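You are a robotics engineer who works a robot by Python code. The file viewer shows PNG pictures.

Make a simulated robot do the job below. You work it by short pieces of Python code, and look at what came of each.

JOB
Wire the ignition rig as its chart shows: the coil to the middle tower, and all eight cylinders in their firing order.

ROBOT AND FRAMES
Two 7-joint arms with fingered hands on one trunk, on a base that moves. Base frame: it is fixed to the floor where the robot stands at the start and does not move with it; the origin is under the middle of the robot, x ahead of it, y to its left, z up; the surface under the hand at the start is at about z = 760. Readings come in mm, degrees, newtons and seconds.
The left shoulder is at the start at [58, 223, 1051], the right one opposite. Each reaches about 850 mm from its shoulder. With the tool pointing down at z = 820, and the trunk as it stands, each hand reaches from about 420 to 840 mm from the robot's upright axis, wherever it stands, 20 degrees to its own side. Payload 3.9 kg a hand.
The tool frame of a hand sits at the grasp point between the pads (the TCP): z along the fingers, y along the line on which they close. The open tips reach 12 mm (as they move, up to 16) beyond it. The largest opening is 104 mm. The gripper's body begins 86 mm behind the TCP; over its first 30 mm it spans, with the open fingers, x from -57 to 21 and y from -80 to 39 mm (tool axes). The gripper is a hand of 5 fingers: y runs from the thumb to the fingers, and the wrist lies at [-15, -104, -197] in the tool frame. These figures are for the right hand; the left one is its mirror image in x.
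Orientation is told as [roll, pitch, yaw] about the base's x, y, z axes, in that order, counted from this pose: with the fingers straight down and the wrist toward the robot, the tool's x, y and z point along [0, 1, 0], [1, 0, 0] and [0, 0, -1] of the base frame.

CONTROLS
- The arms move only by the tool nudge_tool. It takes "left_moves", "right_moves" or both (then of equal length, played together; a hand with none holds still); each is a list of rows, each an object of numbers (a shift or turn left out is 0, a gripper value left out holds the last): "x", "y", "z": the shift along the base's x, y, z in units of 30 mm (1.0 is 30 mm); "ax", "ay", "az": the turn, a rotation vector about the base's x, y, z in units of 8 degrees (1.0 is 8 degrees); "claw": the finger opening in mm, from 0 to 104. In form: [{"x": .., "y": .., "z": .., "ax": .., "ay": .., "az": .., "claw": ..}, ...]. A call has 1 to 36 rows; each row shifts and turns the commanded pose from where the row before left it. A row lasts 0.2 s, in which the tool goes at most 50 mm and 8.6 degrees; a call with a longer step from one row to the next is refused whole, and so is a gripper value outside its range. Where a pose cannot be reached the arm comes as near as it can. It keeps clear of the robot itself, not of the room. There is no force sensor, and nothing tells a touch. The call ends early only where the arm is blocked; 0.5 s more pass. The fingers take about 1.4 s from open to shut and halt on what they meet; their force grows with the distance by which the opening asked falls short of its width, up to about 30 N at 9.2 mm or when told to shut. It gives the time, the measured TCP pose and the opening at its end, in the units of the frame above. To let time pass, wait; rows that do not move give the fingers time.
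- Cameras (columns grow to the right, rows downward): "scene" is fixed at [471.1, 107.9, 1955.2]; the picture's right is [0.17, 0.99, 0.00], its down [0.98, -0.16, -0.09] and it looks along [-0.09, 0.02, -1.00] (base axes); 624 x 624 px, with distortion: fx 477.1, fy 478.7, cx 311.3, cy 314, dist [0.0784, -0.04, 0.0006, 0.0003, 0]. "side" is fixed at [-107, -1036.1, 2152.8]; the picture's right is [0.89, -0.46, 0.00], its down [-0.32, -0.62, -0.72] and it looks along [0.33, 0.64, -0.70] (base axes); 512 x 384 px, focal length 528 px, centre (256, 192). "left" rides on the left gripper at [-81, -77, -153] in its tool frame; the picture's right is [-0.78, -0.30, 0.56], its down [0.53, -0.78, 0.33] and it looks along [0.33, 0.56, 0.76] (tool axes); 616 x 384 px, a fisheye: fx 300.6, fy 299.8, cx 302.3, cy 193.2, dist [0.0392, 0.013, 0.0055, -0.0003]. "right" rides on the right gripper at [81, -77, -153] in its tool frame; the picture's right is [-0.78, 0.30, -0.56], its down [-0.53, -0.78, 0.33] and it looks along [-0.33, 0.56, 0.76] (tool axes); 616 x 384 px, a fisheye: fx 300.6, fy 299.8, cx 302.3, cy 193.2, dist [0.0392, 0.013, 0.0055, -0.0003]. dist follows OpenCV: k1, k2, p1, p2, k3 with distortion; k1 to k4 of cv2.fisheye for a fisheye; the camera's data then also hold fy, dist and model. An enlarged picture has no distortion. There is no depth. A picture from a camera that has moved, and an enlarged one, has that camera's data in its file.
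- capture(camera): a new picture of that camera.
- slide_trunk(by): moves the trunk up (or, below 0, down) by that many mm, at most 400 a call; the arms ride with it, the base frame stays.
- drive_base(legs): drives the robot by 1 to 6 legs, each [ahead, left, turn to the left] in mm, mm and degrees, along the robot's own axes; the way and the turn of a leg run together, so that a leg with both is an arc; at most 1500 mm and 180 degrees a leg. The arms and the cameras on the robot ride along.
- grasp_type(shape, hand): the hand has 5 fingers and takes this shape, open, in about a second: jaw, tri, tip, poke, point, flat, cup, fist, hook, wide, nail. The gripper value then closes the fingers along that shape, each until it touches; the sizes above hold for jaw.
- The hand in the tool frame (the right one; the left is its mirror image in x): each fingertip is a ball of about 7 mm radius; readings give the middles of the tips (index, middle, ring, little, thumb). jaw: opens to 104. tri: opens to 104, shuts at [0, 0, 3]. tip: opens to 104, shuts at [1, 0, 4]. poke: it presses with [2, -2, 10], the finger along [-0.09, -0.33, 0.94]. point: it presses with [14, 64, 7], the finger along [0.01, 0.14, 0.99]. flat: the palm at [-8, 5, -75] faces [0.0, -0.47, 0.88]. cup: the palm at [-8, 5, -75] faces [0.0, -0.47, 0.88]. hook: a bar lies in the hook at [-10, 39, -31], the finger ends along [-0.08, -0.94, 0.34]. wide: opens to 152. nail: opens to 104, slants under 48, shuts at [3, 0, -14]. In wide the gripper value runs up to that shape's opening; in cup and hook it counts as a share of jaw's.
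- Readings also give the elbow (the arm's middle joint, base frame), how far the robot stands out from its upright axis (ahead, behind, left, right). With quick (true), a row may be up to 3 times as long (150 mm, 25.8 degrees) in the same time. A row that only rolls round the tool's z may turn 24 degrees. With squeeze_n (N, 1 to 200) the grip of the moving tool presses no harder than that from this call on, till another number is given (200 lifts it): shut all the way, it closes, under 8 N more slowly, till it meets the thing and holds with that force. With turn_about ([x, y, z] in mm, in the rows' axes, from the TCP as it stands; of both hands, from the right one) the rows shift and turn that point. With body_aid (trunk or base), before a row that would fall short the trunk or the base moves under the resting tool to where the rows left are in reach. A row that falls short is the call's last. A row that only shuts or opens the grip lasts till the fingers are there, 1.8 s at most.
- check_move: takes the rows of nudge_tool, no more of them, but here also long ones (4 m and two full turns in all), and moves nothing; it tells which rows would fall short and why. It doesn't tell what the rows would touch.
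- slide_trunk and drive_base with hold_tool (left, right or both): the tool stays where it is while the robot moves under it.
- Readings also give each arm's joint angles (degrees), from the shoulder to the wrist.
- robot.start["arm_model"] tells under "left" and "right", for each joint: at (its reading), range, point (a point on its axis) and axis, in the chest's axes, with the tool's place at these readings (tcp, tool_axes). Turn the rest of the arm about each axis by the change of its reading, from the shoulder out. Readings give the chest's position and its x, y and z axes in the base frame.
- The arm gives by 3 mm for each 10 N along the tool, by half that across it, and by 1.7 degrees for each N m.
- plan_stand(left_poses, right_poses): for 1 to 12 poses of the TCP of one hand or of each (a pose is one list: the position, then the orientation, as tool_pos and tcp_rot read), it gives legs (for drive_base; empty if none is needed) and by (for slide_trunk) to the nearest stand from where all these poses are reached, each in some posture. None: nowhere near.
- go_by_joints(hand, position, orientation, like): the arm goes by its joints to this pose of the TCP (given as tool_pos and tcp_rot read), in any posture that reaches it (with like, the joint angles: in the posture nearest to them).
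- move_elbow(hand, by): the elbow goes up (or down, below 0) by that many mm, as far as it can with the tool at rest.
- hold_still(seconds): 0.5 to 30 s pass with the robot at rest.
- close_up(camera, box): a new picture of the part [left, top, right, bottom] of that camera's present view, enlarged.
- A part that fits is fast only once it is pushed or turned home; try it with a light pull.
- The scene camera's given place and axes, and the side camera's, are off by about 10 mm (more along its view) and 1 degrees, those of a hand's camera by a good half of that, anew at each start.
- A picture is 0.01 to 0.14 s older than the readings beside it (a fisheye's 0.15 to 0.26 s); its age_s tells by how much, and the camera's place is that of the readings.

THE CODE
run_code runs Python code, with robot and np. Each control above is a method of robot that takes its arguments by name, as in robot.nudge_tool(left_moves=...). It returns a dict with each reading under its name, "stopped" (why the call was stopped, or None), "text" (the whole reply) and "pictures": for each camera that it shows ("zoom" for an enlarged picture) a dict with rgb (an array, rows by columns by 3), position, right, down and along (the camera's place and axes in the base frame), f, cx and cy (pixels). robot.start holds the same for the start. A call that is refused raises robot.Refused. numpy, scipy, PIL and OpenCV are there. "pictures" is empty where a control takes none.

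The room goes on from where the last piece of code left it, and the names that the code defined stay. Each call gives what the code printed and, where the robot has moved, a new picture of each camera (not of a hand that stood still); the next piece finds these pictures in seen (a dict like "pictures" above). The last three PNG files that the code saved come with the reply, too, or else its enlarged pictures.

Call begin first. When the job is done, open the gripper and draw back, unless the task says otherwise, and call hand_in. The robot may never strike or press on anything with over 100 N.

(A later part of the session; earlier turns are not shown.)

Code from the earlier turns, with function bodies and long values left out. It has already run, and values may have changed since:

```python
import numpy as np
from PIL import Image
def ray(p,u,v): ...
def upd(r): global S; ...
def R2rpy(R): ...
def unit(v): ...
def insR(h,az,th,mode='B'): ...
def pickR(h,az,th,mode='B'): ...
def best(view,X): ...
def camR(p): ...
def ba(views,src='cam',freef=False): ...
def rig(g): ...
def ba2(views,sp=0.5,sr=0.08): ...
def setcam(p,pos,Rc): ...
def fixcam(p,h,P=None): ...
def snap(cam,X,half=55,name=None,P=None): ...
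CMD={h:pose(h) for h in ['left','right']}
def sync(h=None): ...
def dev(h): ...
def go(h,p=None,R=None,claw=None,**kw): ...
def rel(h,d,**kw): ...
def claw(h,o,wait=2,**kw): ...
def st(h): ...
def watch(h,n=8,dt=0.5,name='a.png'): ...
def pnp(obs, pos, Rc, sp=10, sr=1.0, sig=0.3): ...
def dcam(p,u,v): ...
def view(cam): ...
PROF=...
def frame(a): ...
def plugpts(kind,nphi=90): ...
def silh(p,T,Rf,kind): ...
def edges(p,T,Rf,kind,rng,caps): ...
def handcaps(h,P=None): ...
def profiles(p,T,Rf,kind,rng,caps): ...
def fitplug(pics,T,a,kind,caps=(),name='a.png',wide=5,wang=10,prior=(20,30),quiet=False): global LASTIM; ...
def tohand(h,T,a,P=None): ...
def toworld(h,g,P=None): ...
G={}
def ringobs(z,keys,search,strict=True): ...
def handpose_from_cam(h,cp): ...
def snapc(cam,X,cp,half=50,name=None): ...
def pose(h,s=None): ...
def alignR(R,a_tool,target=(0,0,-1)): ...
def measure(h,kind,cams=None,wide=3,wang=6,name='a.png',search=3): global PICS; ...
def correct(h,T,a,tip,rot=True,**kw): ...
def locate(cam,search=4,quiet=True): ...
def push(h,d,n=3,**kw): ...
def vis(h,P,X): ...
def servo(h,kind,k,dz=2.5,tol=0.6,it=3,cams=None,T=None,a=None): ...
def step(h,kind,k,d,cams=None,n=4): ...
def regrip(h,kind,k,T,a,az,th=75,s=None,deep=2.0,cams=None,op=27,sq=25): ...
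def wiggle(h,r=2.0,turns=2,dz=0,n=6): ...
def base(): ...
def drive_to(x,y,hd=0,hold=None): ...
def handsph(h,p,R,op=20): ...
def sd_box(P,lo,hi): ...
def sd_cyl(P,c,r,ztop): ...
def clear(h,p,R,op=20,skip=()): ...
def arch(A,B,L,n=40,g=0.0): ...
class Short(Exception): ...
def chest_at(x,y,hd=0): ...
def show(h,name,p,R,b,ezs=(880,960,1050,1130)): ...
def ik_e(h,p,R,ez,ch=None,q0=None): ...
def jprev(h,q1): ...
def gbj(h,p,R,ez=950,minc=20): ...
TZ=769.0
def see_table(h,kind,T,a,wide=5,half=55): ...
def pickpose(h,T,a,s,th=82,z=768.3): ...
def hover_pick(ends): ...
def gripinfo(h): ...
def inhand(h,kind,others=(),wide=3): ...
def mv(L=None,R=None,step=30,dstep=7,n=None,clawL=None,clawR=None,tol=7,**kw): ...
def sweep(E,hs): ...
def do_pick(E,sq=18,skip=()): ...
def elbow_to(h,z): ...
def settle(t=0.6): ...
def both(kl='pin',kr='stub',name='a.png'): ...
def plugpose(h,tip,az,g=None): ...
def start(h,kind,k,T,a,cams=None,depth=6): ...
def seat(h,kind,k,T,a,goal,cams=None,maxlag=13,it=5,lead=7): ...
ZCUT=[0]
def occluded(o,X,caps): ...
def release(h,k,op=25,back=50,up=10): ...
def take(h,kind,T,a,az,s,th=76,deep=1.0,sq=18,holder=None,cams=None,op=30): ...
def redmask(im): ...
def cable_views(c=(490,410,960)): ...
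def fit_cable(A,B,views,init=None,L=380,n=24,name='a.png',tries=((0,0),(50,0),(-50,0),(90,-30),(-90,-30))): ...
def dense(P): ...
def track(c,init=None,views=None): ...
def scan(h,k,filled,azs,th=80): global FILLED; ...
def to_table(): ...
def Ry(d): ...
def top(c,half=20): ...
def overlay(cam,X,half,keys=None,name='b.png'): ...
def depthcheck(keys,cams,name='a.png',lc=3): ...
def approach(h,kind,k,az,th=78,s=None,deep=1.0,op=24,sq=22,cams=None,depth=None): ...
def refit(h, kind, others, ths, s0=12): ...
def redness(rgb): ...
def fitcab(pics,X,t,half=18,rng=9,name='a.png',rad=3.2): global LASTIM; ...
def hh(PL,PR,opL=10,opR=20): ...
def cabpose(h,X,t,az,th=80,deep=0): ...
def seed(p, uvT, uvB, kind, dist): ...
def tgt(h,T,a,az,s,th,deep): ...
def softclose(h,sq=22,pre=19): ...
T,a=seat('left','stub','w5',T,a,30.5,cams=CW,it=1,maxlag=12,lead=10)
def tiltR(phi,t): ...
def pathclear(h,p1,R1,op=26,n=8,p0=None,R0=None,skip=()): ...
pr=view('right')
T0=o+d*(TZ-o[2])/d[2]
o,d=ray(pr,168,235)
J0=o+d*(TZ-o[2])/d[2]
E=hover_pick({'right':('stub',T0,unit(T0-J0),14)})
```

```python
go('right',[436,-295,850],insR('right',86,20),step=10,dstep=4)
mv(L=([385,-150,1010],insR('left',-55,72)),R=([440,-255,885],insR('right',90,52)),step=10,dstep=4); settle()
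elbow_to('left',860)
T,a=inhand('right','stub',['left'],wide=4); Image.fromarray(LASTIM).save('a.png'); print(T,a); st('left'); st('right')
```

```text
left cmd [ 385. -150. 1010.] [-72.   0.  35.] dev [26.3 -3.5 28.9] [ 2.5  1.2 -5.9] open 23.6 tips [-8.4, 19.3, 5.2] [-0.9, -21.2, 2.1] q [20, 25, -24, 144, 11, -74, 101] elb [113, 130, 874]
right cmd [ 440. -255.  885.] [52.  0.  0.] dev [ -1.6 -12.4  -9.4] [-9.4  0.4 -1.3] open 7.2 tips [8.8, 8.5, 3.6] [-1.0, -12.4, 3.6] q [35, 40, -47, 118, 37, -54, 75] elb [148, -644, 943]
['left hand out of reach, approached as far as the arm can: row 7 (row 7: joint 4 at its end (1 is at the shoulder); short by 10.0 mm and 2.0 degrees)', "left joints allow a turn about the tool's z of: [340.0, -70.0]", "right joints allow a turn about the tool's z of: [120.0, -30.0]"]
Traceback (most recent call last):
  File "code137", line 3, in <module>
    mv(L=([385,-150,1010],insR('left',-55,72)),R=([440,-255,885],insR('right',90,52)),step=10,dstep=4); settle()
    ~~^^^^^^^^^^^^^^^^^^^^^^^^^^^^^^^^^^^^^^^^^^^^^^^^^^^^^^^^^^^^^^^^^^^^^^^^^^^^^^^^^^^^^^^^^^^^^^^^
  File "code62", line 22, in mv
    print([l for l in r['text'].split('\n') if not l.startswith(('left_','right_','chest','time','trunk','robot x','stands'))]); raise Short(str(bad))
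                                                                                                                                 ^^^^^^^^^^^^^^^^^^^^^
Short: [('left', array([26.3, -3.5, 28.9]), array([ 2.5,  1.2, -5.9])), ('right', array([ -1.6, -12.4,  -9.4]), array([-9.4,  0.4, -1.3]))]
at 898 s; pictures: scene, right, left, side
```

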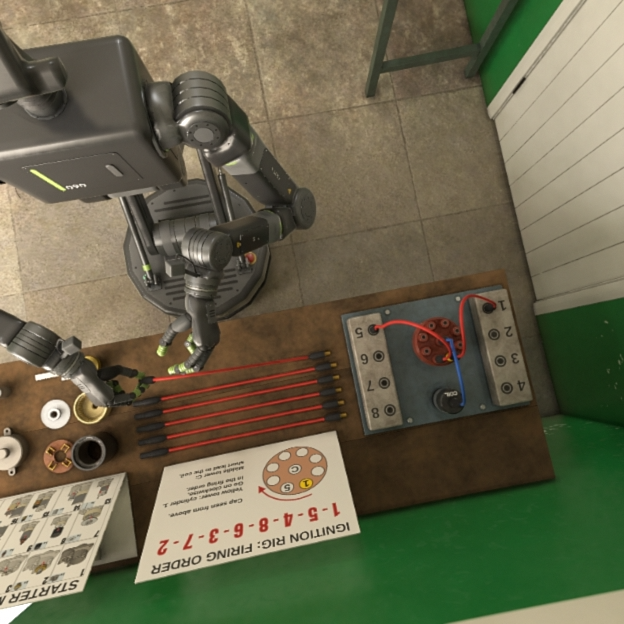

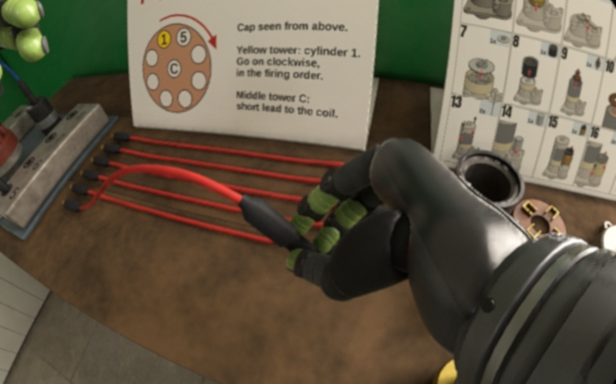

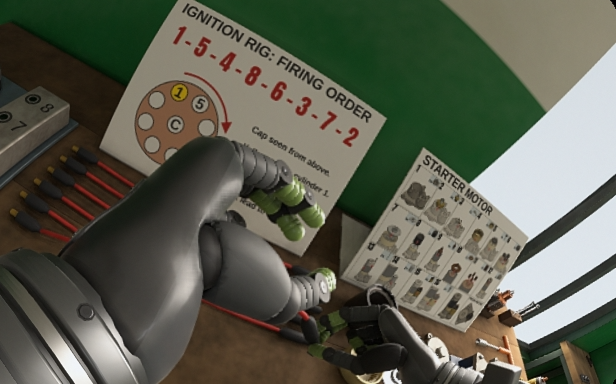

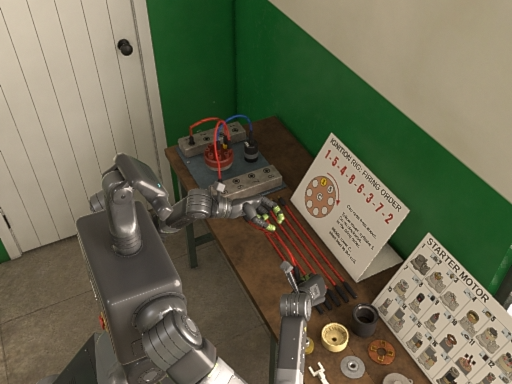

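```python
drive_to(-105,-250,hold='both'); st('left'); st('right')
go('right',[440,-245,895],insR('right',90,55),step=10,dstep=4); settle()
T,a=inhand('right','stub',['left'],wide=4); Image.fromarray(LASTIM).save('a.png'); print(T,a)
for az in (-40,-55,-70):
    PL=tgt('left',T,a,az,45,72,1); print(az,R2rpy(PL[1]),hh(PL,pose('right'),30,6),clear('left',*PL)); show('left',str(az),*PL,base()[:2],ezs=(840,880,920))
```

```text
base [-105.1 -254.5    0.3]
left cmd [ 413.5 -154.2 1037.6] [-69.1  -0.1  28.7] dev [-0. -0. -0.] [-0. -0. -0.] open 23.6 tips [-8.4, 19.3, 5.2] [-0.9, -21.2, 2.1] q [28, 28, -20, 127, 23, -63, 96] elb [57, 117, 899]
right cmd [ 441.2 -266.9  875.6] [42.6  0.3 -1.1] dev [-0. -0. -0.] [-0. -0. -0.] open 6.7 tips [7.0, 7.8, 2.7] [-1.0, -12.4, 3.6] q [46, 30, -50, 98, 42, -51, 68] elb [128, -624, 950]
  in hand right [-16.7  -1.3   7.9] [-0.991, 0.082, 0.109] s=17.0 out=2.4 side=-1.7 theta=84
[ 437.7 -248.8  876.2] [ 0.1 -0.5 -0.9]
-40 [-94.9  18.3  46.3] (6.4, [-0.0, -22.0, 3.0], [-0.0, -21.0, -16.0]) [('table', 86.9), ('chart', 246.7), ('headR', 375.5), ('wall', 404.2)]
left -40 [13, 11, -37, 107, -40, -42, 159] e0 m13 el[-10, 17, 840] | [21, 19, -48, 107, -41, -50, 172] e0 m0 el[27, 61, 861] | [21, 19, -48, 107, -40, -50, 172] e1 m0 el[28, 62, 862]
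-55 [-98.6  12.   32.2] (4.6, [9.0, 22.0, 4.0], [9.0, 10.0, 4.0]) [('table', 81.5), ('chart', 241.9), ('headR', 341.0), ('w5', 380.9)]
left -55 [11, 13, -29, 103, -24, -18, 143] e0 m13 el[-21, 30, 840] | [18, 23, -41, 103, -42, -26, 172] e0 m0 el[13, 81, 863] | [18, 23, -42, 103, -42, -26, 172] e1 m0 el[14, 83, 864]
-70 [-100.6    5.    18.7] (2.2, [9.0, 22.0, 4.0], [9.0, 10.0, 4.0]) [('table', 73.5), ('chart', 234.7), ('headR', 286.6), ('w5', 328.6)]
left -70 [12, 11, -19, 95, 84, -14, 31] e0 m9 el[-14, 22, 840] | [15, 18, -28, 95, 88, -5, 35] e0 m0 el[2, 61, 853] | [15, 18, -28, 95, 88, -5, 35] e1 m0 el[2, 62, 853]
at 905 s; pictures: scene, right, side, a.png
```

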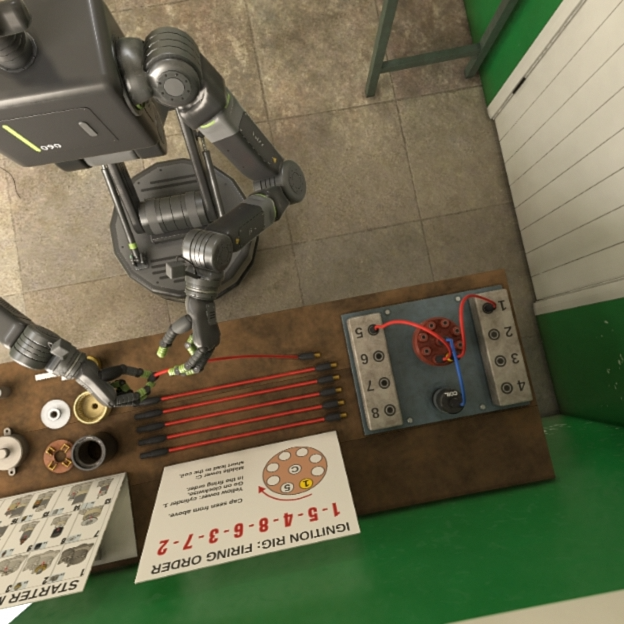

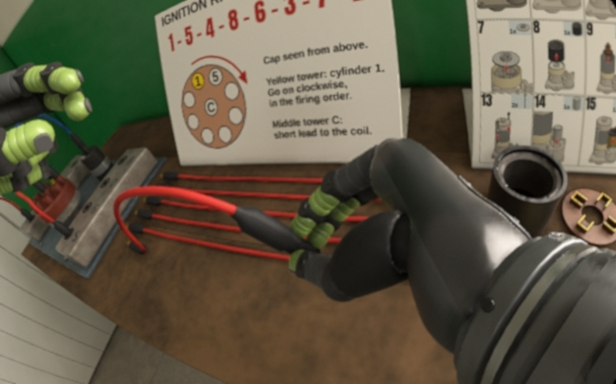

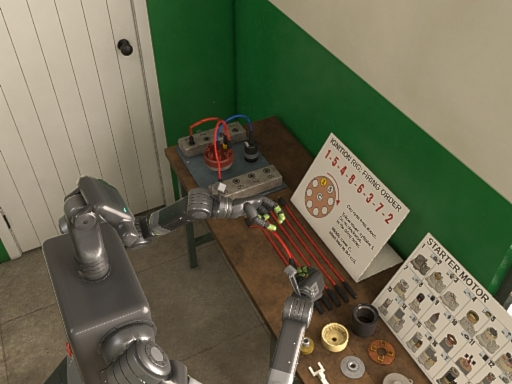

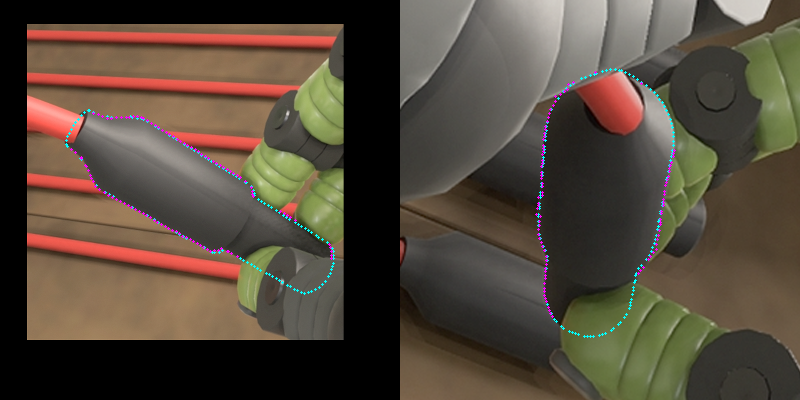

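```python
go('right',[440,-240,900],insR('right',90,65),step=10,dstep=3)
go('left',[350,-165,1000],insR('left',-50,75),step=15); elbow_to('left',845)
go('left',[360,-175,930],insR('left',-47,80),step=15); settle()
T,a=inhand('right','stub',['left'],wide=4); print(T,a)
p,R=tgt('left',T,a,-47,46,70,1.5); print(hh((p,R),pose('right'),12,6)); d=-unit([R[0,2],R[1,2],0])
def take2(h,kind,T,a,az,s,th=72,deep=1.2,cams=None,holder=None,op=30,backs=(38,0),wide=4):
    o='right' if h=='left' else 'left'; cams=cams or [h,o]; ims=[]
    p,R=tgt(h,T,a,az,s,th,deep); d=-unit([R[0,2],R[1,2],0])
    for back in backs:
        e=dev(h)[0] if back==0 else 0
        go(h,p+d*back-e*0.7,R,step=15 if back else 6,claw=op if back else None); settle()
        c=T-a*(PROF[kind]['L']+12); caps=handcaps(h)+(handcaps(o) if holder else [])
        T,a=fitplug([snap(k,c,43 if k in('side','scene') else 60) for k in cams],T,a,kind,caps=caps,name=None,wide=wide,wang=5,quiet=False); ims.append(LASTIM)
        G[h]=tohand(h,T,a); print('  ',gripinfo(h)); p,R=tgt(h,T,a,az,s,th,deep)
    e=p-pose(h)[0]; Image.fromarray(np.vstack(ims)).save('a.png')
    if np.linalg.norm(e)>7: raise Short('plug not between the fingers')
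    if np.linalg.norm(e)>1.5: rel(h,e*0.9,n=2); settle(); G[h]=tohand(h,T,a); print('  trimmed',e,gripinfo(h))
    return T,a
T,a=take2('left','stub',T,a,-47,45.5,th=70,deep=1.5,holder=True); st('left')
```

```text
in hand right [-13.6   2.2  10.4] [-0.986, 0.035, 0.162] s=14.6 out=4.5 side=2.7 theta=81
[ 440.5 -238.1  881.9] [ 0.  -0.3 -1. ]
(4.5, [9.0, 13.0, 4.0], [9.0, 10.0, 4.0])
tip [ 440.4 -237.2  879.4] axis [-0.063, -0.208, -0.976] n [(21, 100), (4, 85)] med 0.09 inl 0.96
   s=52.5 out=41.0 side=3.3 theta=76
tip [ 440.4 -236.6  881.5] axis [-0.084, -0.167, -0.982] n [(8, 96), (14, 75)] med 0.1 inl 0.91
   s=43.0 out=1.2 side=-0.2 theta=72
  trimmed [ 1.8 -1.7  2.4] s=45.0 out=-3.5 side=-0.5 theta=72
left cmd [ 445.6 -226.7  925.4] [-76.4  10.8  42.4] dev [-0.2 -1.3  1.1] [ 0.2 -0.1  0.1] open 26.7 tips [-8.9, 22.0, 4.5] [0.6, -23.3, 2.8] q [20, 11, -33, 112, -13, -53, 121] elb [29, 22, 849]
at 917 s; pictures: scene, right, left, side, a.png
```

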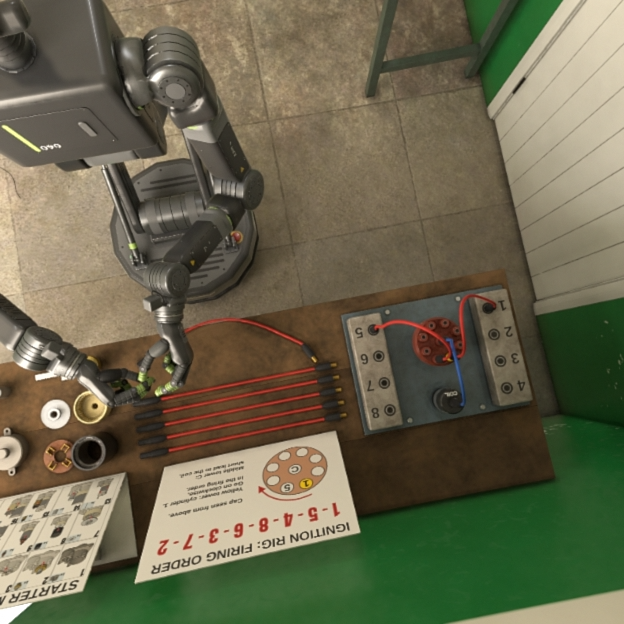

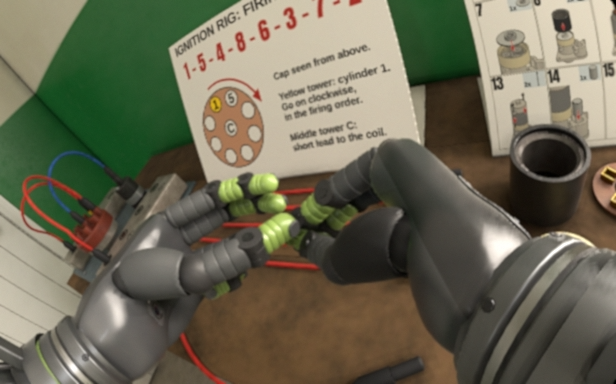

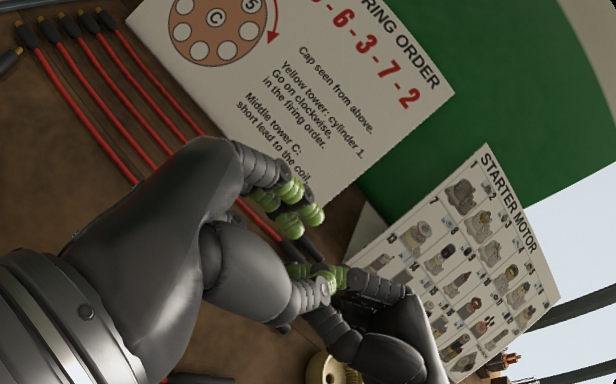

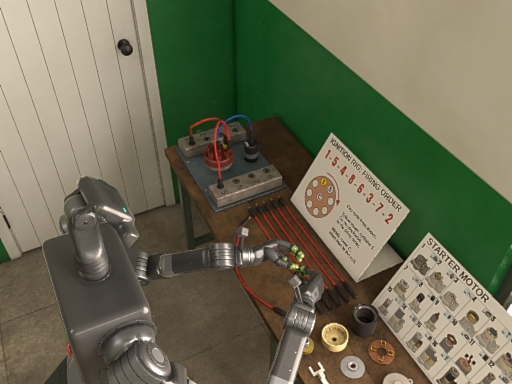

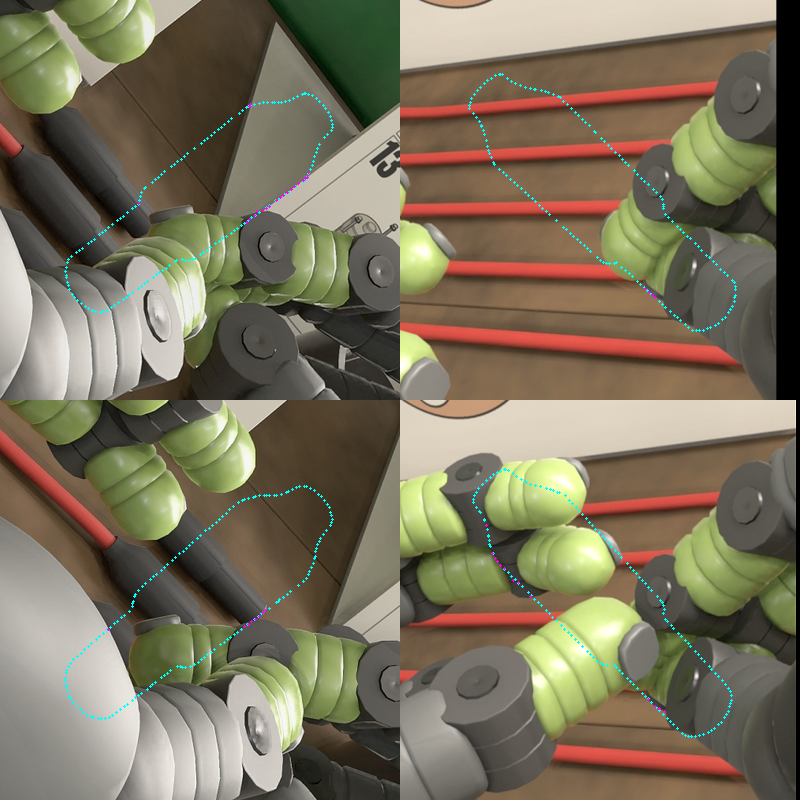

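```python
mv(L=([440,-60,1060],insR('left',-60,62)),R=([420,-330,960],insR('right',90,30)),step=15,clawR=26); elbow_to('right',1000); settle()
z=snap('scene',np.array([400,-80,765.]),130); Image.fromarray(np.clip(255*(np.asarray(z['rgb'])/255.)**0.8,0,255).astype(np.uint8)).save('a.png'); ZS=z
```

```text
at 921 s; pictures: scene, right, left, side, a.png
```

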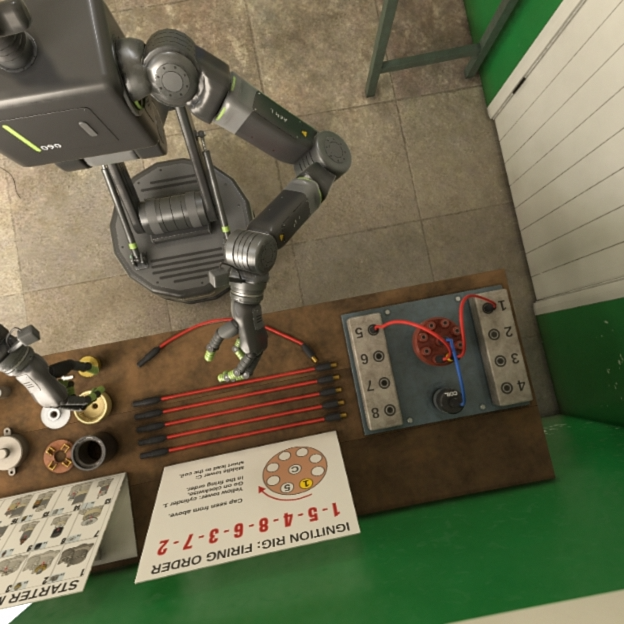

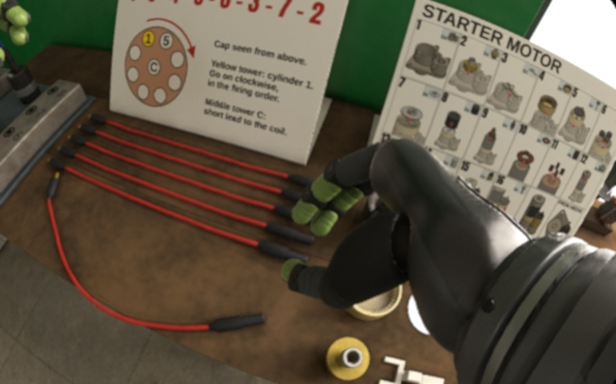

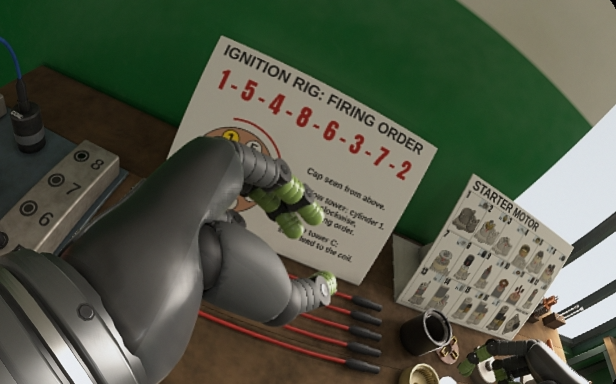

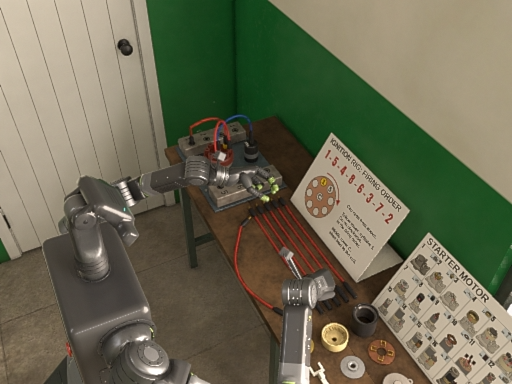

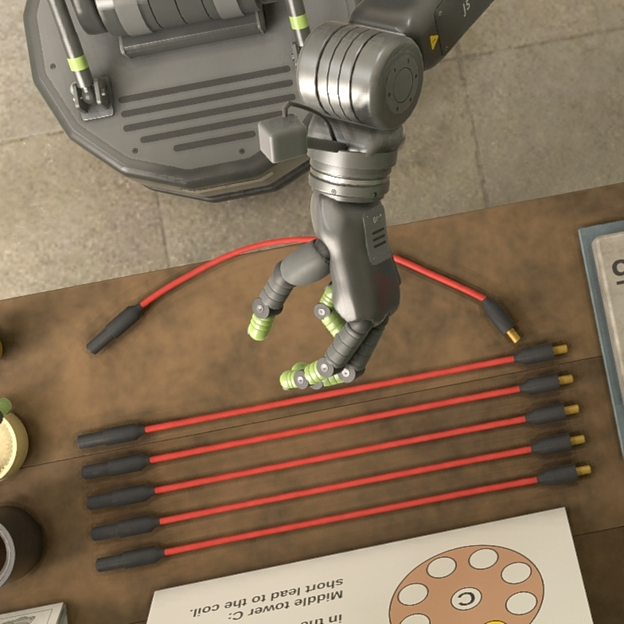

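```python
def ontable(p,u,v,z=TZ):
    o,d=ray(p,u,v); return o+d*(z-o[2])/d[2]
Ts,Js=ontable(ZS,90,349),ontable(ZS,141,306); Tp,Jp=ontable(ZS,517,341),ontable(ZS,486,300); print(Ts,Js,Tp,Jp)
for b in [(-60,-400),(-60,-300),(-20,-480)]:
  print(b)
  for az,pp in [(-45,[370,-272,772]),(-90,[484,-287,772]),(-45,[440,-220,930]),(0,[450,-200,950]),(45,[450,-180,950]),(90,[450,-160,950])]:
    show('left',str(az),pp,pickR('left',az,82),b,ezs=(980,1080,1180))
```

```text
[ 392.6 -305.6  769. ] [ 359.  -247.7  769. ] [466.9 124.8 769. ] [419.7 101.4 769. ]
(-60, -400)
left -45 [53, 33, -59, 81, 94, -87, -100] e0 m28 el[189, -13, 980] | [78, 37, -100, 81, 121, -66, -107] e0 m43 el[229, 3, 1080] | [101, 25, -142, 81, 161, -50, -129] e0 m3 el[267, -51, 1180]
left -90 [71, -8, -8, 11, 17, -111, -172] e19 m0 el[273, -224, 1055] | [74, -6, -40, 7, 51, -108, -171] e18 m1 el[276, -226, 1065] | [75, -8, -30, 4, 40, -107, -172] e19 m0 el[277, -229, 1071]
left -45 [64, 26, -37, 69, 90, -115, -98] e1 m0 el[235, -45, 1024] | [76, 34, -63, 69, 108, -101, -101] e0 m14 el[235, -7, 1080] | [99, 36, -107, 69, 138, -84, -112] e0 m26 el[240, 0, 1180]
left 0 [52, 29, -19, 88, 76, -103, -59] e0 m12 el[195, -23, 980] | [71, 48, -59, 88, 101, -77, -58] e0 m38 el[184, 56, 1080] | [101, 51, -103, 88, 125, -58, -67] e0 m39 el[184, 67, 1180]
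left 45 [47, 39, -25, 107, 58, -88, -11] e0 m27 el[156, 24, 980] | [68, 56, -59, 107, 72, -67, -1] e0 m37 el[149, 84, 1080] | [102, 59, -103, 107, 82, -47, 5] e0 m37 el[150, 94, 1180]
left 90 [49, 36, -32, 113, 31, -102, 34] e0 m13 el[170, 10, 980] | [71, 51, -63, 113, 46, -88, 52] e0 m27 el[172, 67, 1080] | [101, 53, -101, 113, 55, -73, 64] e0 m31 el[174, 75, 1180]
(-60, -300)
left -45 [57, 21, -66, 77, 93, -82, -92] e0 m33 el[222, 26, 980] | [80, 23, -104, 77, 123, -60, -99] e0 m41 el[264, 35, 1080] | [99, 12, -138, 77, 164, -46, -122] e0 m0 el[287, -20, 1173]
left -90 [72, -16, -12, 9, 23, -105, -164] e33 m7 el[264, -170, 1062] | [76, -14, -75, 7, 88, -101, -162] e33 m5 el[265, -172, 1067] | [74, -17, -6, 5, 18, -103, -165] e33 m3 el[267, -172, 1075]
left -45 [63, 11, -32, 68, 79, -115, -92] e0 m0 el[252, -22, 1007] | [77, 24, -66, 68, 107, -95, -93] e0 m20 el[262, 38, 1080] | [99, 25, -106, 68, 139, -77, -104] e0 m25 el[268, 45, 1180]
left 0 [55, 21, -29, 90, 71, -97, -49] e0 m18 el[220, 32, 980] | [75, 38, -65, 90, 95, -72, -46] e0 m43 el[224, 109, 1080] | [99, 40, -101, 90, 118, -52, -52] e0 m46 el[227, 120, 1180]
left 45 [53, 29, -36, 108, 50, -89, 1] e0 m26 el[198, 73, 980] | [74, 43, -67, 108, 63, -70, 14] e0 m36 el[206, 133, 1080] | [100, 45, -100, 108, 71, -51, 23] e0 m36 el[209, 141, 1180]
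left 90 [55, 24, -43, 110, 24, -108, 42] e0 m7 el[214, 43, 980] | [76, 36, -70, 110, 42, -96, 62] e0 m19 el[231, 100, 1080] | [99, 38, -99, 110, 55, -81, 75] e0 m34 el[235, 108, 1180]
(-20, -480)
left -45 [44, 45, -51, 90, 95, -91, -104] e0 m24 el[174, -36, 980] | [74, 51, -96, 90, 118, -69, -110] e0 m46 el[213, -15, 1080] | [102, 40, -141, 90, 150, -52, -129] e0 m6 el[263, -55, 1180]
left -90 [67, 13, -60, 35, 75, -115, -162] e1 m0 el[299, -199, 1022] | [80, -17, 108, 35, -105, -105, 161] e0 m6 el[313, -337, 1080] | [90, -11, 147, 36, -141, -95, 167] e2 m0 el[326, -310, 1121]
left -45 [60, 40, -37, 78, 99, -115, -101] e1 m0 el[230, -54, 1028] | [72, 47, -60, 78, 111, -104, -104] e0 m11 el[227, -27, 1080] | [101, 49, -108, 78, 135, -86, -115] e0 m29 el[231, -20, 1180]
left 0 [45, 40, -12, 93, 84, -105, -63] e0 m10 el[189, -49, 980] | [64, 60, -51, 93, 106, -80, -65] e0 m35 el[165, 20, 1080] | [104, 64, -106, 93, 127, -62, -74] e0 m37 el[164, 30, 1180]
left 45 [35, 49, -10, 111, 66, -88, -18] e0 m27 el[137, -12, 980] | [53, 68, -43, 111, 79, -66, -11] e0 m33 el[117, 43, 1080] | [109, 73, -110, 111, 90, -46, -9] e0 m33 el[116, 52, 1180]
left 90 [37, 48, -18, 120, 38, -99, 28] e0 m16 el[146, -18, 980] | [58, 65, -50, 120, 50, -83, 44] e0 m24 el[136, 35, 1080] | [106, 69, -107, 120, 56, -67, 56] e0 m24 el[136, 44, 1180]
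at 921 s; pictures: none, as the robot has not moved
```

```python
mv(L=([420,-30,1040],insR('left',-80,45)),R=([350,-400,1020],insR('right',80,45)),step=20)
drive_to(-60,-400)
elbow_to('left',1100)
go('left',[450,-170,950],pickR('left',90,82),step=20,dstep=6); elbow_to('left',1130); st('left')
for az,pp in [(45,[440,-190,950]),(0,[420,-220,930]),(-60,[372,-270,880])]:
    go('left',pp,pickR('left',az,82),step=20,dstep=7); st('left')
st('right'); print(hh(pose('left'),pose('right')))
```

```text
base [ -63.3 -400.3   -0. ]
left elbow [94.3, 116.4, 1097.1] [ 63.  67. -51. 110.  78. -49.  65.]
left elbow [179.1, 69.8, 1131.3] [ 85.  52. -81. 113.  51. -82.  59.]
left cmd [ 450. -170.  950.] [ 8.  0. -0.] dev [ 0.3 -1.8  0.9] [ 0.1 -0.  -0.1] open 26.8 tips [-8.9, 22.0, 4.5] [0.6, -23.3, 2.8] q [85, 52, -81, 113, 51, -82, 59] elb [179, 70, 1131]
left cmd [ 440. -190.  950.] [  8.   0. -45.] dev [-0.6 -3.2  2. ] [-0.1  0.1  0. ] open 26.8 tips [-8.9, 22.0, 4.5] [0.6, -23.3, 2.8] q [84, 59, -80, 110, 75, -58, 6] elb [149, 94, 1130]
left cmd [ 420. -220.  930.] [  8.   0. -90.] dev [ 1.  -3.2 -0. ] [-0.   0.  -0.3] open 26.8 tips [-8.9, 22.0, 4.5] [0.6, -23.3, 2.8] q [80, 53, -77, 97, 106, -64, -55] elb [172, 73, 1113]
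left cmd [ 372. -270.  880.] [   8.    0. -150.] dev [-1.  -3.9 -1.2] [ 0.   0.1 -0.2] open 26.8 tips [-8.9, 22.0, 4.5] [0.6, -23.3, 2.8] q [77, 36, -80, 83, 115, -92, -106] elb [235, -4, 1082]
right cmd [ 393.8 -550.9 1020.9] [ 45.1   0.  -10.2] dev [ 0.5 -1.7 -1.6] [-0. -0. -0.] open 26.7 tips [8.9, 19.8, 5.0] [-0.9, -20.8, 2.7] q [44, 60, -33, 130, 58, -61, 83] elb [89, -898, 1036]
(220.6, [44.0, 15.0, -92.0], [0.0, -17.0, 3.0])
at 937 s; pictures: scene, right, left, side
```

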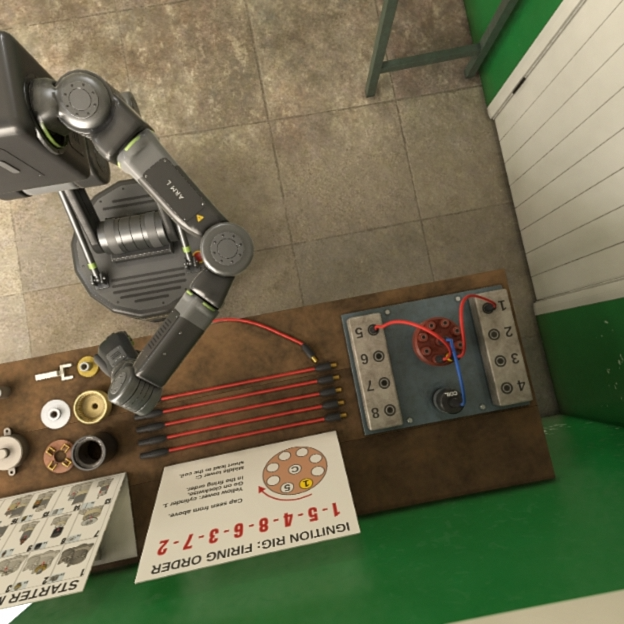

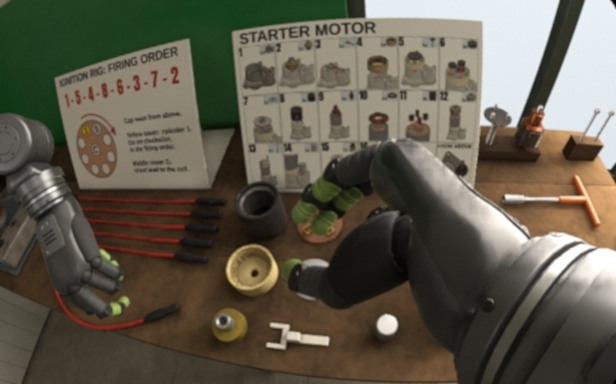

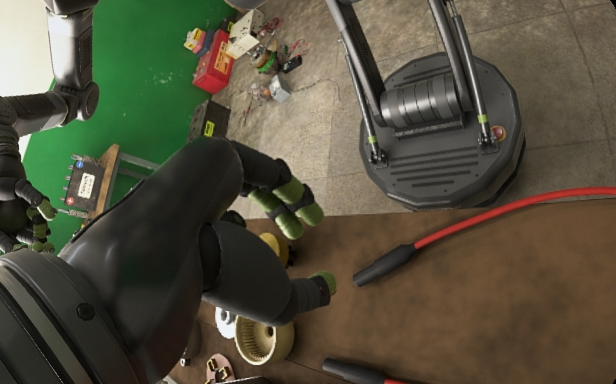

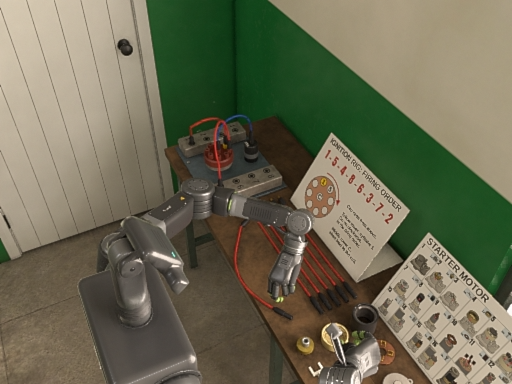

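```python
pl_=view('left'); Ts,Js=ontable(pl_,356,281),ontable(pl_,415,247); print(Ts,Js)
E=hover_pick({'left':('stub',Ts-unit(Ts-Js)*4,unit(Ts-Js),42)})
def lower(E,hs,dz=7):
    tg={h:pickpose(h,*E[h][1:]) for h in hs}
    mv(**{h[0].upper():(tg[h][0]+[0,0,dz+8]-0.7*dev(h)[0]*[1,1,0],tg[h][1]) for h in hs},step=8,dstep=3); settle(); ims=[]
    for h in hs:
        kind,T,a,s=E[h]; T,a=see_table(h,kind,T,a,wide=4); E[h]=(kind,T,a,s); ims.append(LASTIM); st(h)
    Image.fromarray(np.hstack(ims)).save('b.png')
lower(E,['left'])
```

```text
[ 390.1 -305.2  769. ] [ 357.5 -246.5  769. ]
left plug [ 396.3 -303.5  772.3] [0.522, -0.853, 0.021] -> on table [ 396.5 -306.2  769. ] [0.515, -0.857, 0.0]
left cmd [ 367.1 -264.8  831.9] [   8.     0.  -150.9] dev [ 0.4 -4.1 -0.2] [0.1 0.2 0.1] open 24.0 tips [-9.0, 21.0, 4.9] [-0.1, -20.9, 3.1] q [73, 35, -80, 81, 112, -89, -110] elb [228, -4, 1063]
left plug [ 394.  -303.3  766.1] [0.467, -0.879, -0.095] -> on table [ 393.9 -300.5  769. ] [0.507, -0.862, 0.0]
left cmd [ 373.9 -267.1  786.9] [   8.    0. -149.] dev [ 0.4 -2.6 -0.6] [ 0.1  0.1 -0.2] open 24.0 tips [-9.0, 21.0, 4.9] [-0.1, -20.9, 3.1] q [70, 33, -83, 76, 110, -85, -113] elb [230, -14, 1046]
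at 940 s; pictures: scene, left, side, a.png, b.png
```

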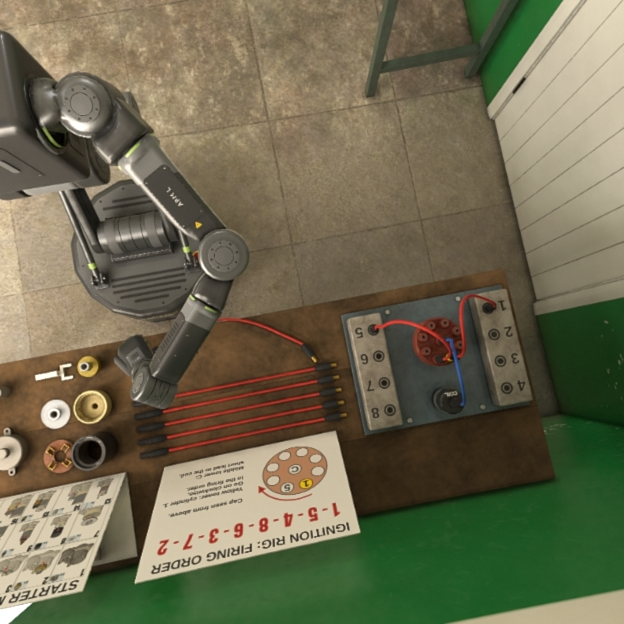

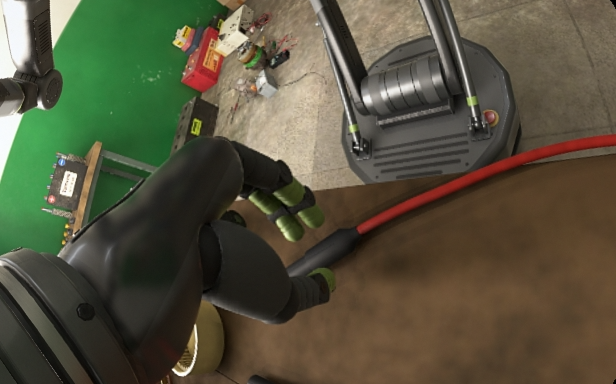

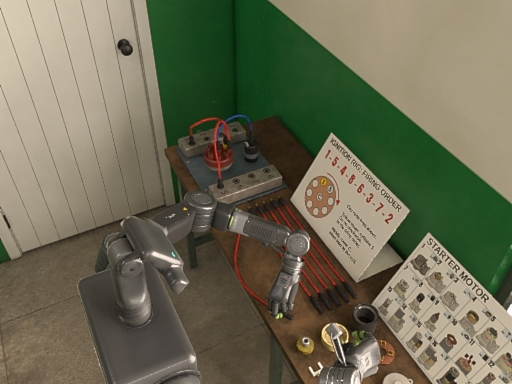

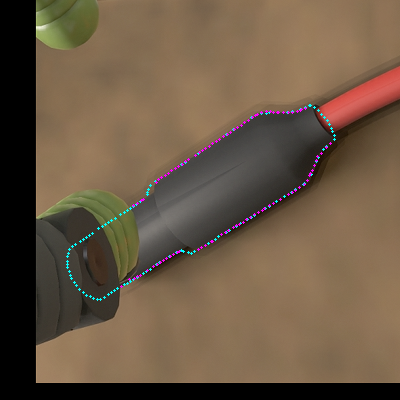

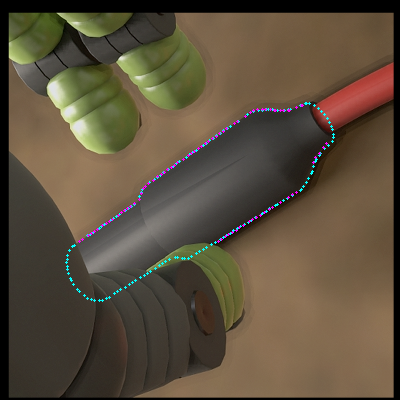

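```python
def pick2(E,sq=20,low=2.5,others=None,lift=30):
    tg={h:pickpose(h,*e[1:]) for h,e in E.items()}
    mv(**{h[0].upper():(tg[h][0]+[0,0,7]-0.7*dev(h)[0]*[1,1,0],tg[h][1]) for h in tg},step=5,dstep=3)
    for h in tg: e=pose(h)[0]-tg[h][0]; tg[h]=(np.r_[CMD[h][0][:2]-0.6*e[:2],tg[h][0][2]-low],tg[h][1])
    mv(**{h[0].upper():tg[h] for h in tg},step=3); settle(0.5)
    for h in tg: st(h); G[h]=tohand(h,E[h][1],E[h][2]); print('   ',gripinfo(h))
    upd(robot.nudge_tool(**{h+'_moves':[{'claw':0.},{'x':0.}] for h in tg},squeeze_n=sq))
    mv(**{h[0].upper():(CMD[h][0]+[0,0,lift],None) for h in tg},step=8); settle(0.5)
    ims=[]
    for h in tg: st(h); inhand(h,E[h][0],(others or {}).get(h,[])); ims.append(LASTIM)
    Image.fromarray(np.hstack(ims)).save('a.png')
k,T,a,s=E['left']; E['left']=(k,T+a*1.5,a,42.5)
pick2(E,sq=20)
```

```text
left cmd [ 372.3 -263.5  769.4] [   8.     0.  -149.5] dev [-2.4 -2.6  3.8] [ 0.1  0.4 -0.3] open 24.5 tips [-9.5, 20.0, 3.8] [-0.1, -20.9, 3.1] q [68, 33, -83, 74, 109, -85, -115] elb [226, -19, 1040]
    s=42.9 out=0.6 side=-2.2 theta=82
left cmd [ 372.3 -263.5  799.4] [   8.     0.  -149.5] dev [-0.5 -4.1  0.2] [ 0.   0.1 -0.3] open 10.7 tips [-9.9, 11.8, 4.3] [-0.3, -14.6, 2.7] q [70, 34, -81, 78, 110, -87, -113] elb [226, -12, 1049]
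  in hand left [43.  -0.6 12.1] [0.981, 0.042, 0.188] s=43.8 out=0.3 side=-1.5 theta=79
at 946 s; pictures: scene, left, side, a.png
```

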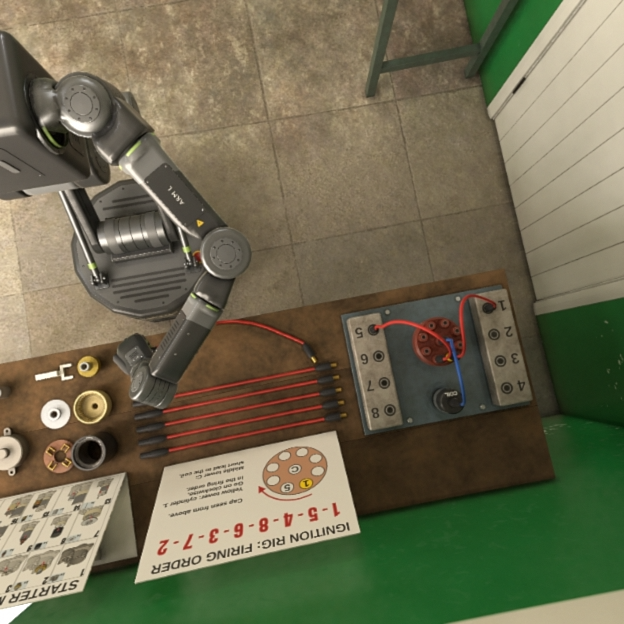

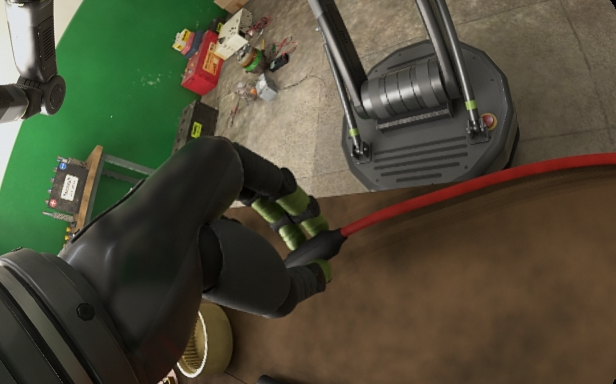

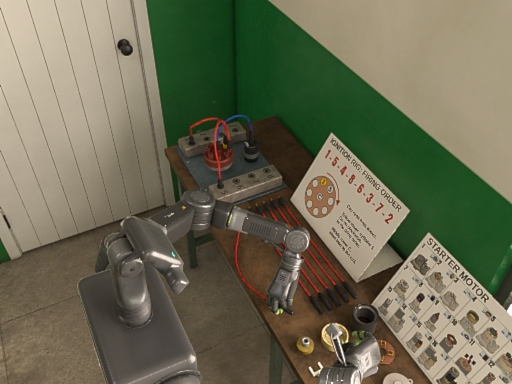

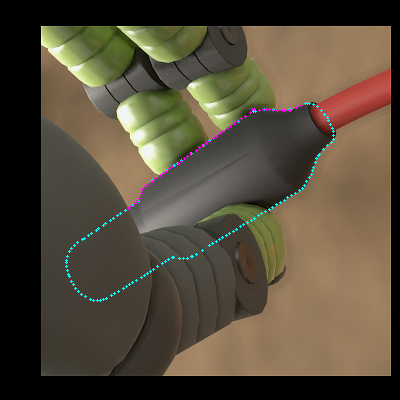

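```python
go('left',[425,-255,890],pickR('left',-60,85),step=15,dstep=7)
go('left',[445,-215,970],pickR('left',0,95),step=15,dstep=7)
go('left',[450,-160,1020],pickR('left',45,105),step=15,dstep=7)
go('left',[440,-120,1060],pickR('left',88,115),step=15,dstep=7); settle(0.5)
inhand('left','stub',[],wide=3); Image.fromarray(LASTIM).save('a.png'); st('left')
```

```text
in hand left [42.9 -2.  10.3] [0.986, 0.015, 0.163] s=43.4 out=-0.4 side=-1.7 theta=81
left cmd [ 440. -120. 1060.] [-25.   0.  -2.] dev [ 1.  -2.2 -3.5] [-0.2 -0.2 -0. ] open 9.7 tips [-8.3, 12.9, 5.0] [-0.2, -14.0, 3.6] q [97, 73, -82, 106, 92, -58, 41] elb [84, 129, 1170]
at 956 s; pictures: scene, left, side, a.png
```

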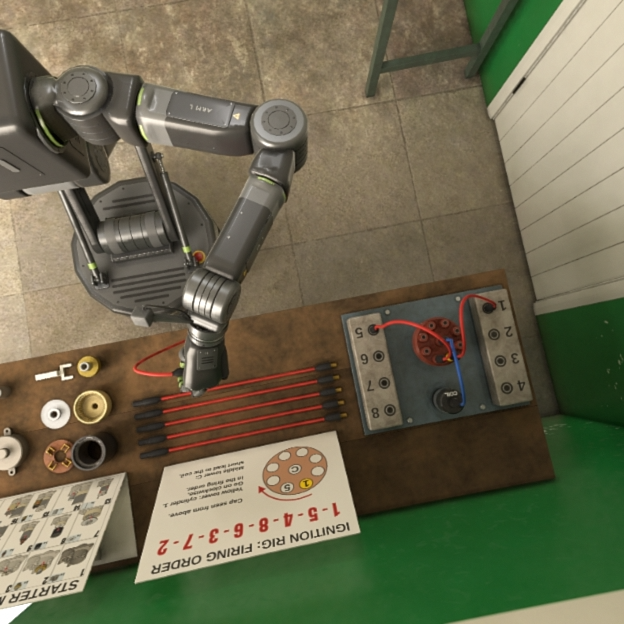

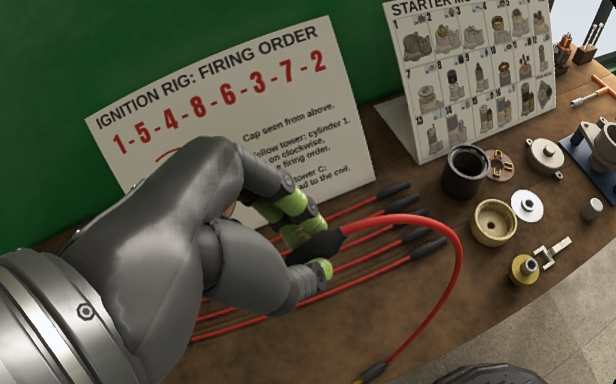

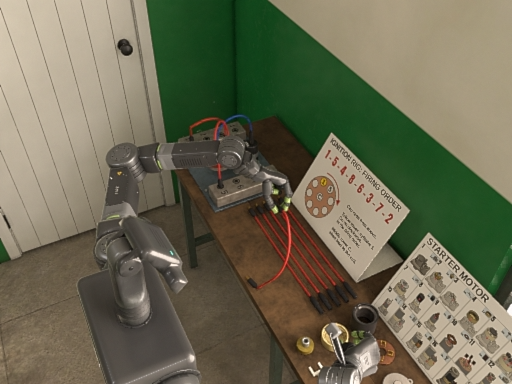

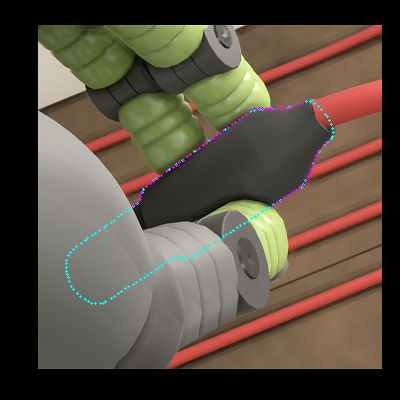

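```python
go('left',[450,-100,1120],insR('left',-90,30),step=6,dstep=2); settle(1)
inhand('left','stub',[],wide=3)
go('left',[445,-80,1165],insR('left',-90,33),step=4,dstep=2); settle(1)
inhand('left','stub',[],wide=3); st('left')
Image.fromarray(np.asarray(snap('side',np.array([430,-200,880.]),80)['rgb'])).save('a.png')
```

```text
in hand left [43.8  0.   9. ] [0.987, 0.069, 0.143] s=44.1 out=-1.0 side=-2.0 theta=82
  in hand left [43.8 -0.6  8.9] [0.99, 0.051, 0.13] s=44.1 out=-0.5 side=-1.8 theta=83
left cmd [ 445.  -80. 1165.] [-33.   0.   0.] dev [-1.7 -4.2 -0.7] [ 0.4 -0.1  0. ] open 10.5 tips [-8.6, 11.7, 3.2] [1.1, -15.3, 3.0] q [104, 71, -73, 94, 105, -70, 36] elb [85, 125, 1186]
at 964 s; pictures: scene, left, side, a.png
```

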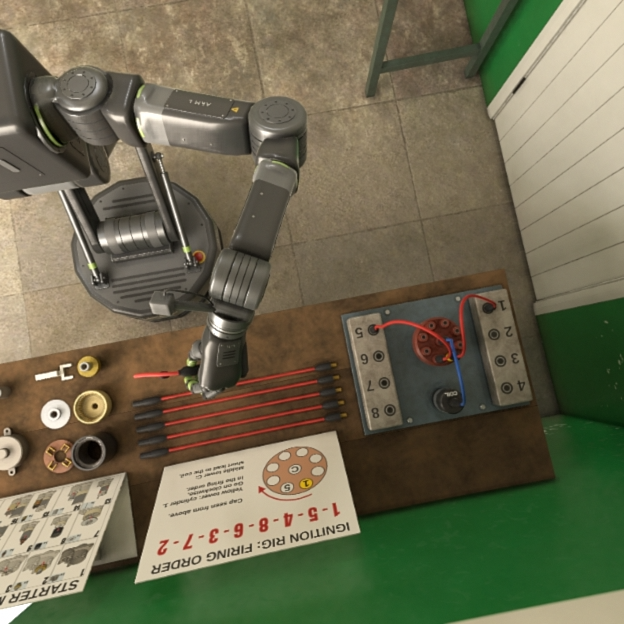

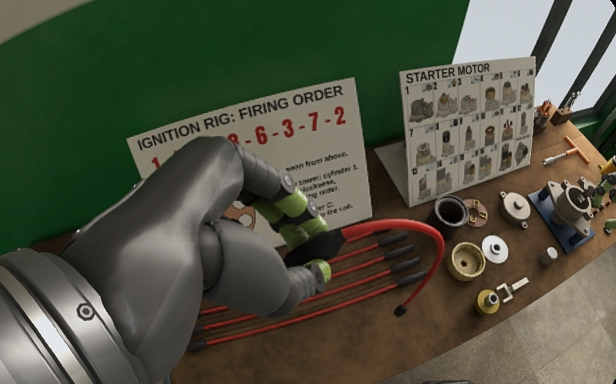

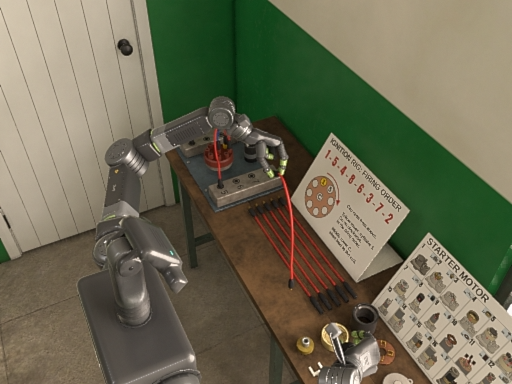

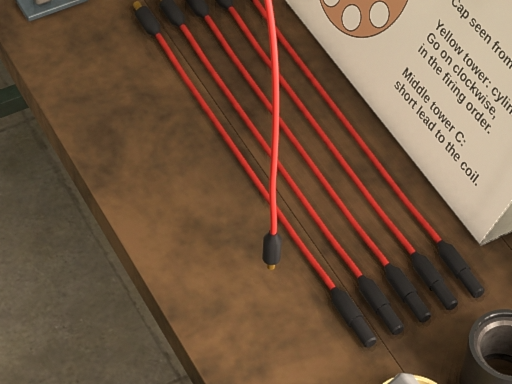

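```python
go('left',[448,-20,1235],insR('left',-90,38),step=5,dstep=2)
go('right',[430,-300,930],insR('right',90,75),step=20,claw=30); elbow_to('right',900); settle(12)
inhand('left','stub',[],wide=3); st('right')
pr=view('right'); pl_=view('left')
Image.fromarray(np.vstack([pr['rgb'],pl_['rgb']])).save('a.png')
```

```text
in hand left [43.7  0.6  9.3] [0.99, 0.066, 0.126] s=44.1 out=0.1 side=-1.4 theta=83
right cmd [ 430. -300.  930.] [75.  0.  0.] dev [-0.5  1.5  0.6] [-0.2  0.1 -0.1] open 29.9 tips [9.0, 22.1, 4.1] [0.9, -23.1, 3.1] q [34, 19, -48, 102, 36, -30, 81] elb [138, -714, 893]
at 984 s; pictures: scene, right, left, side, a.png
```

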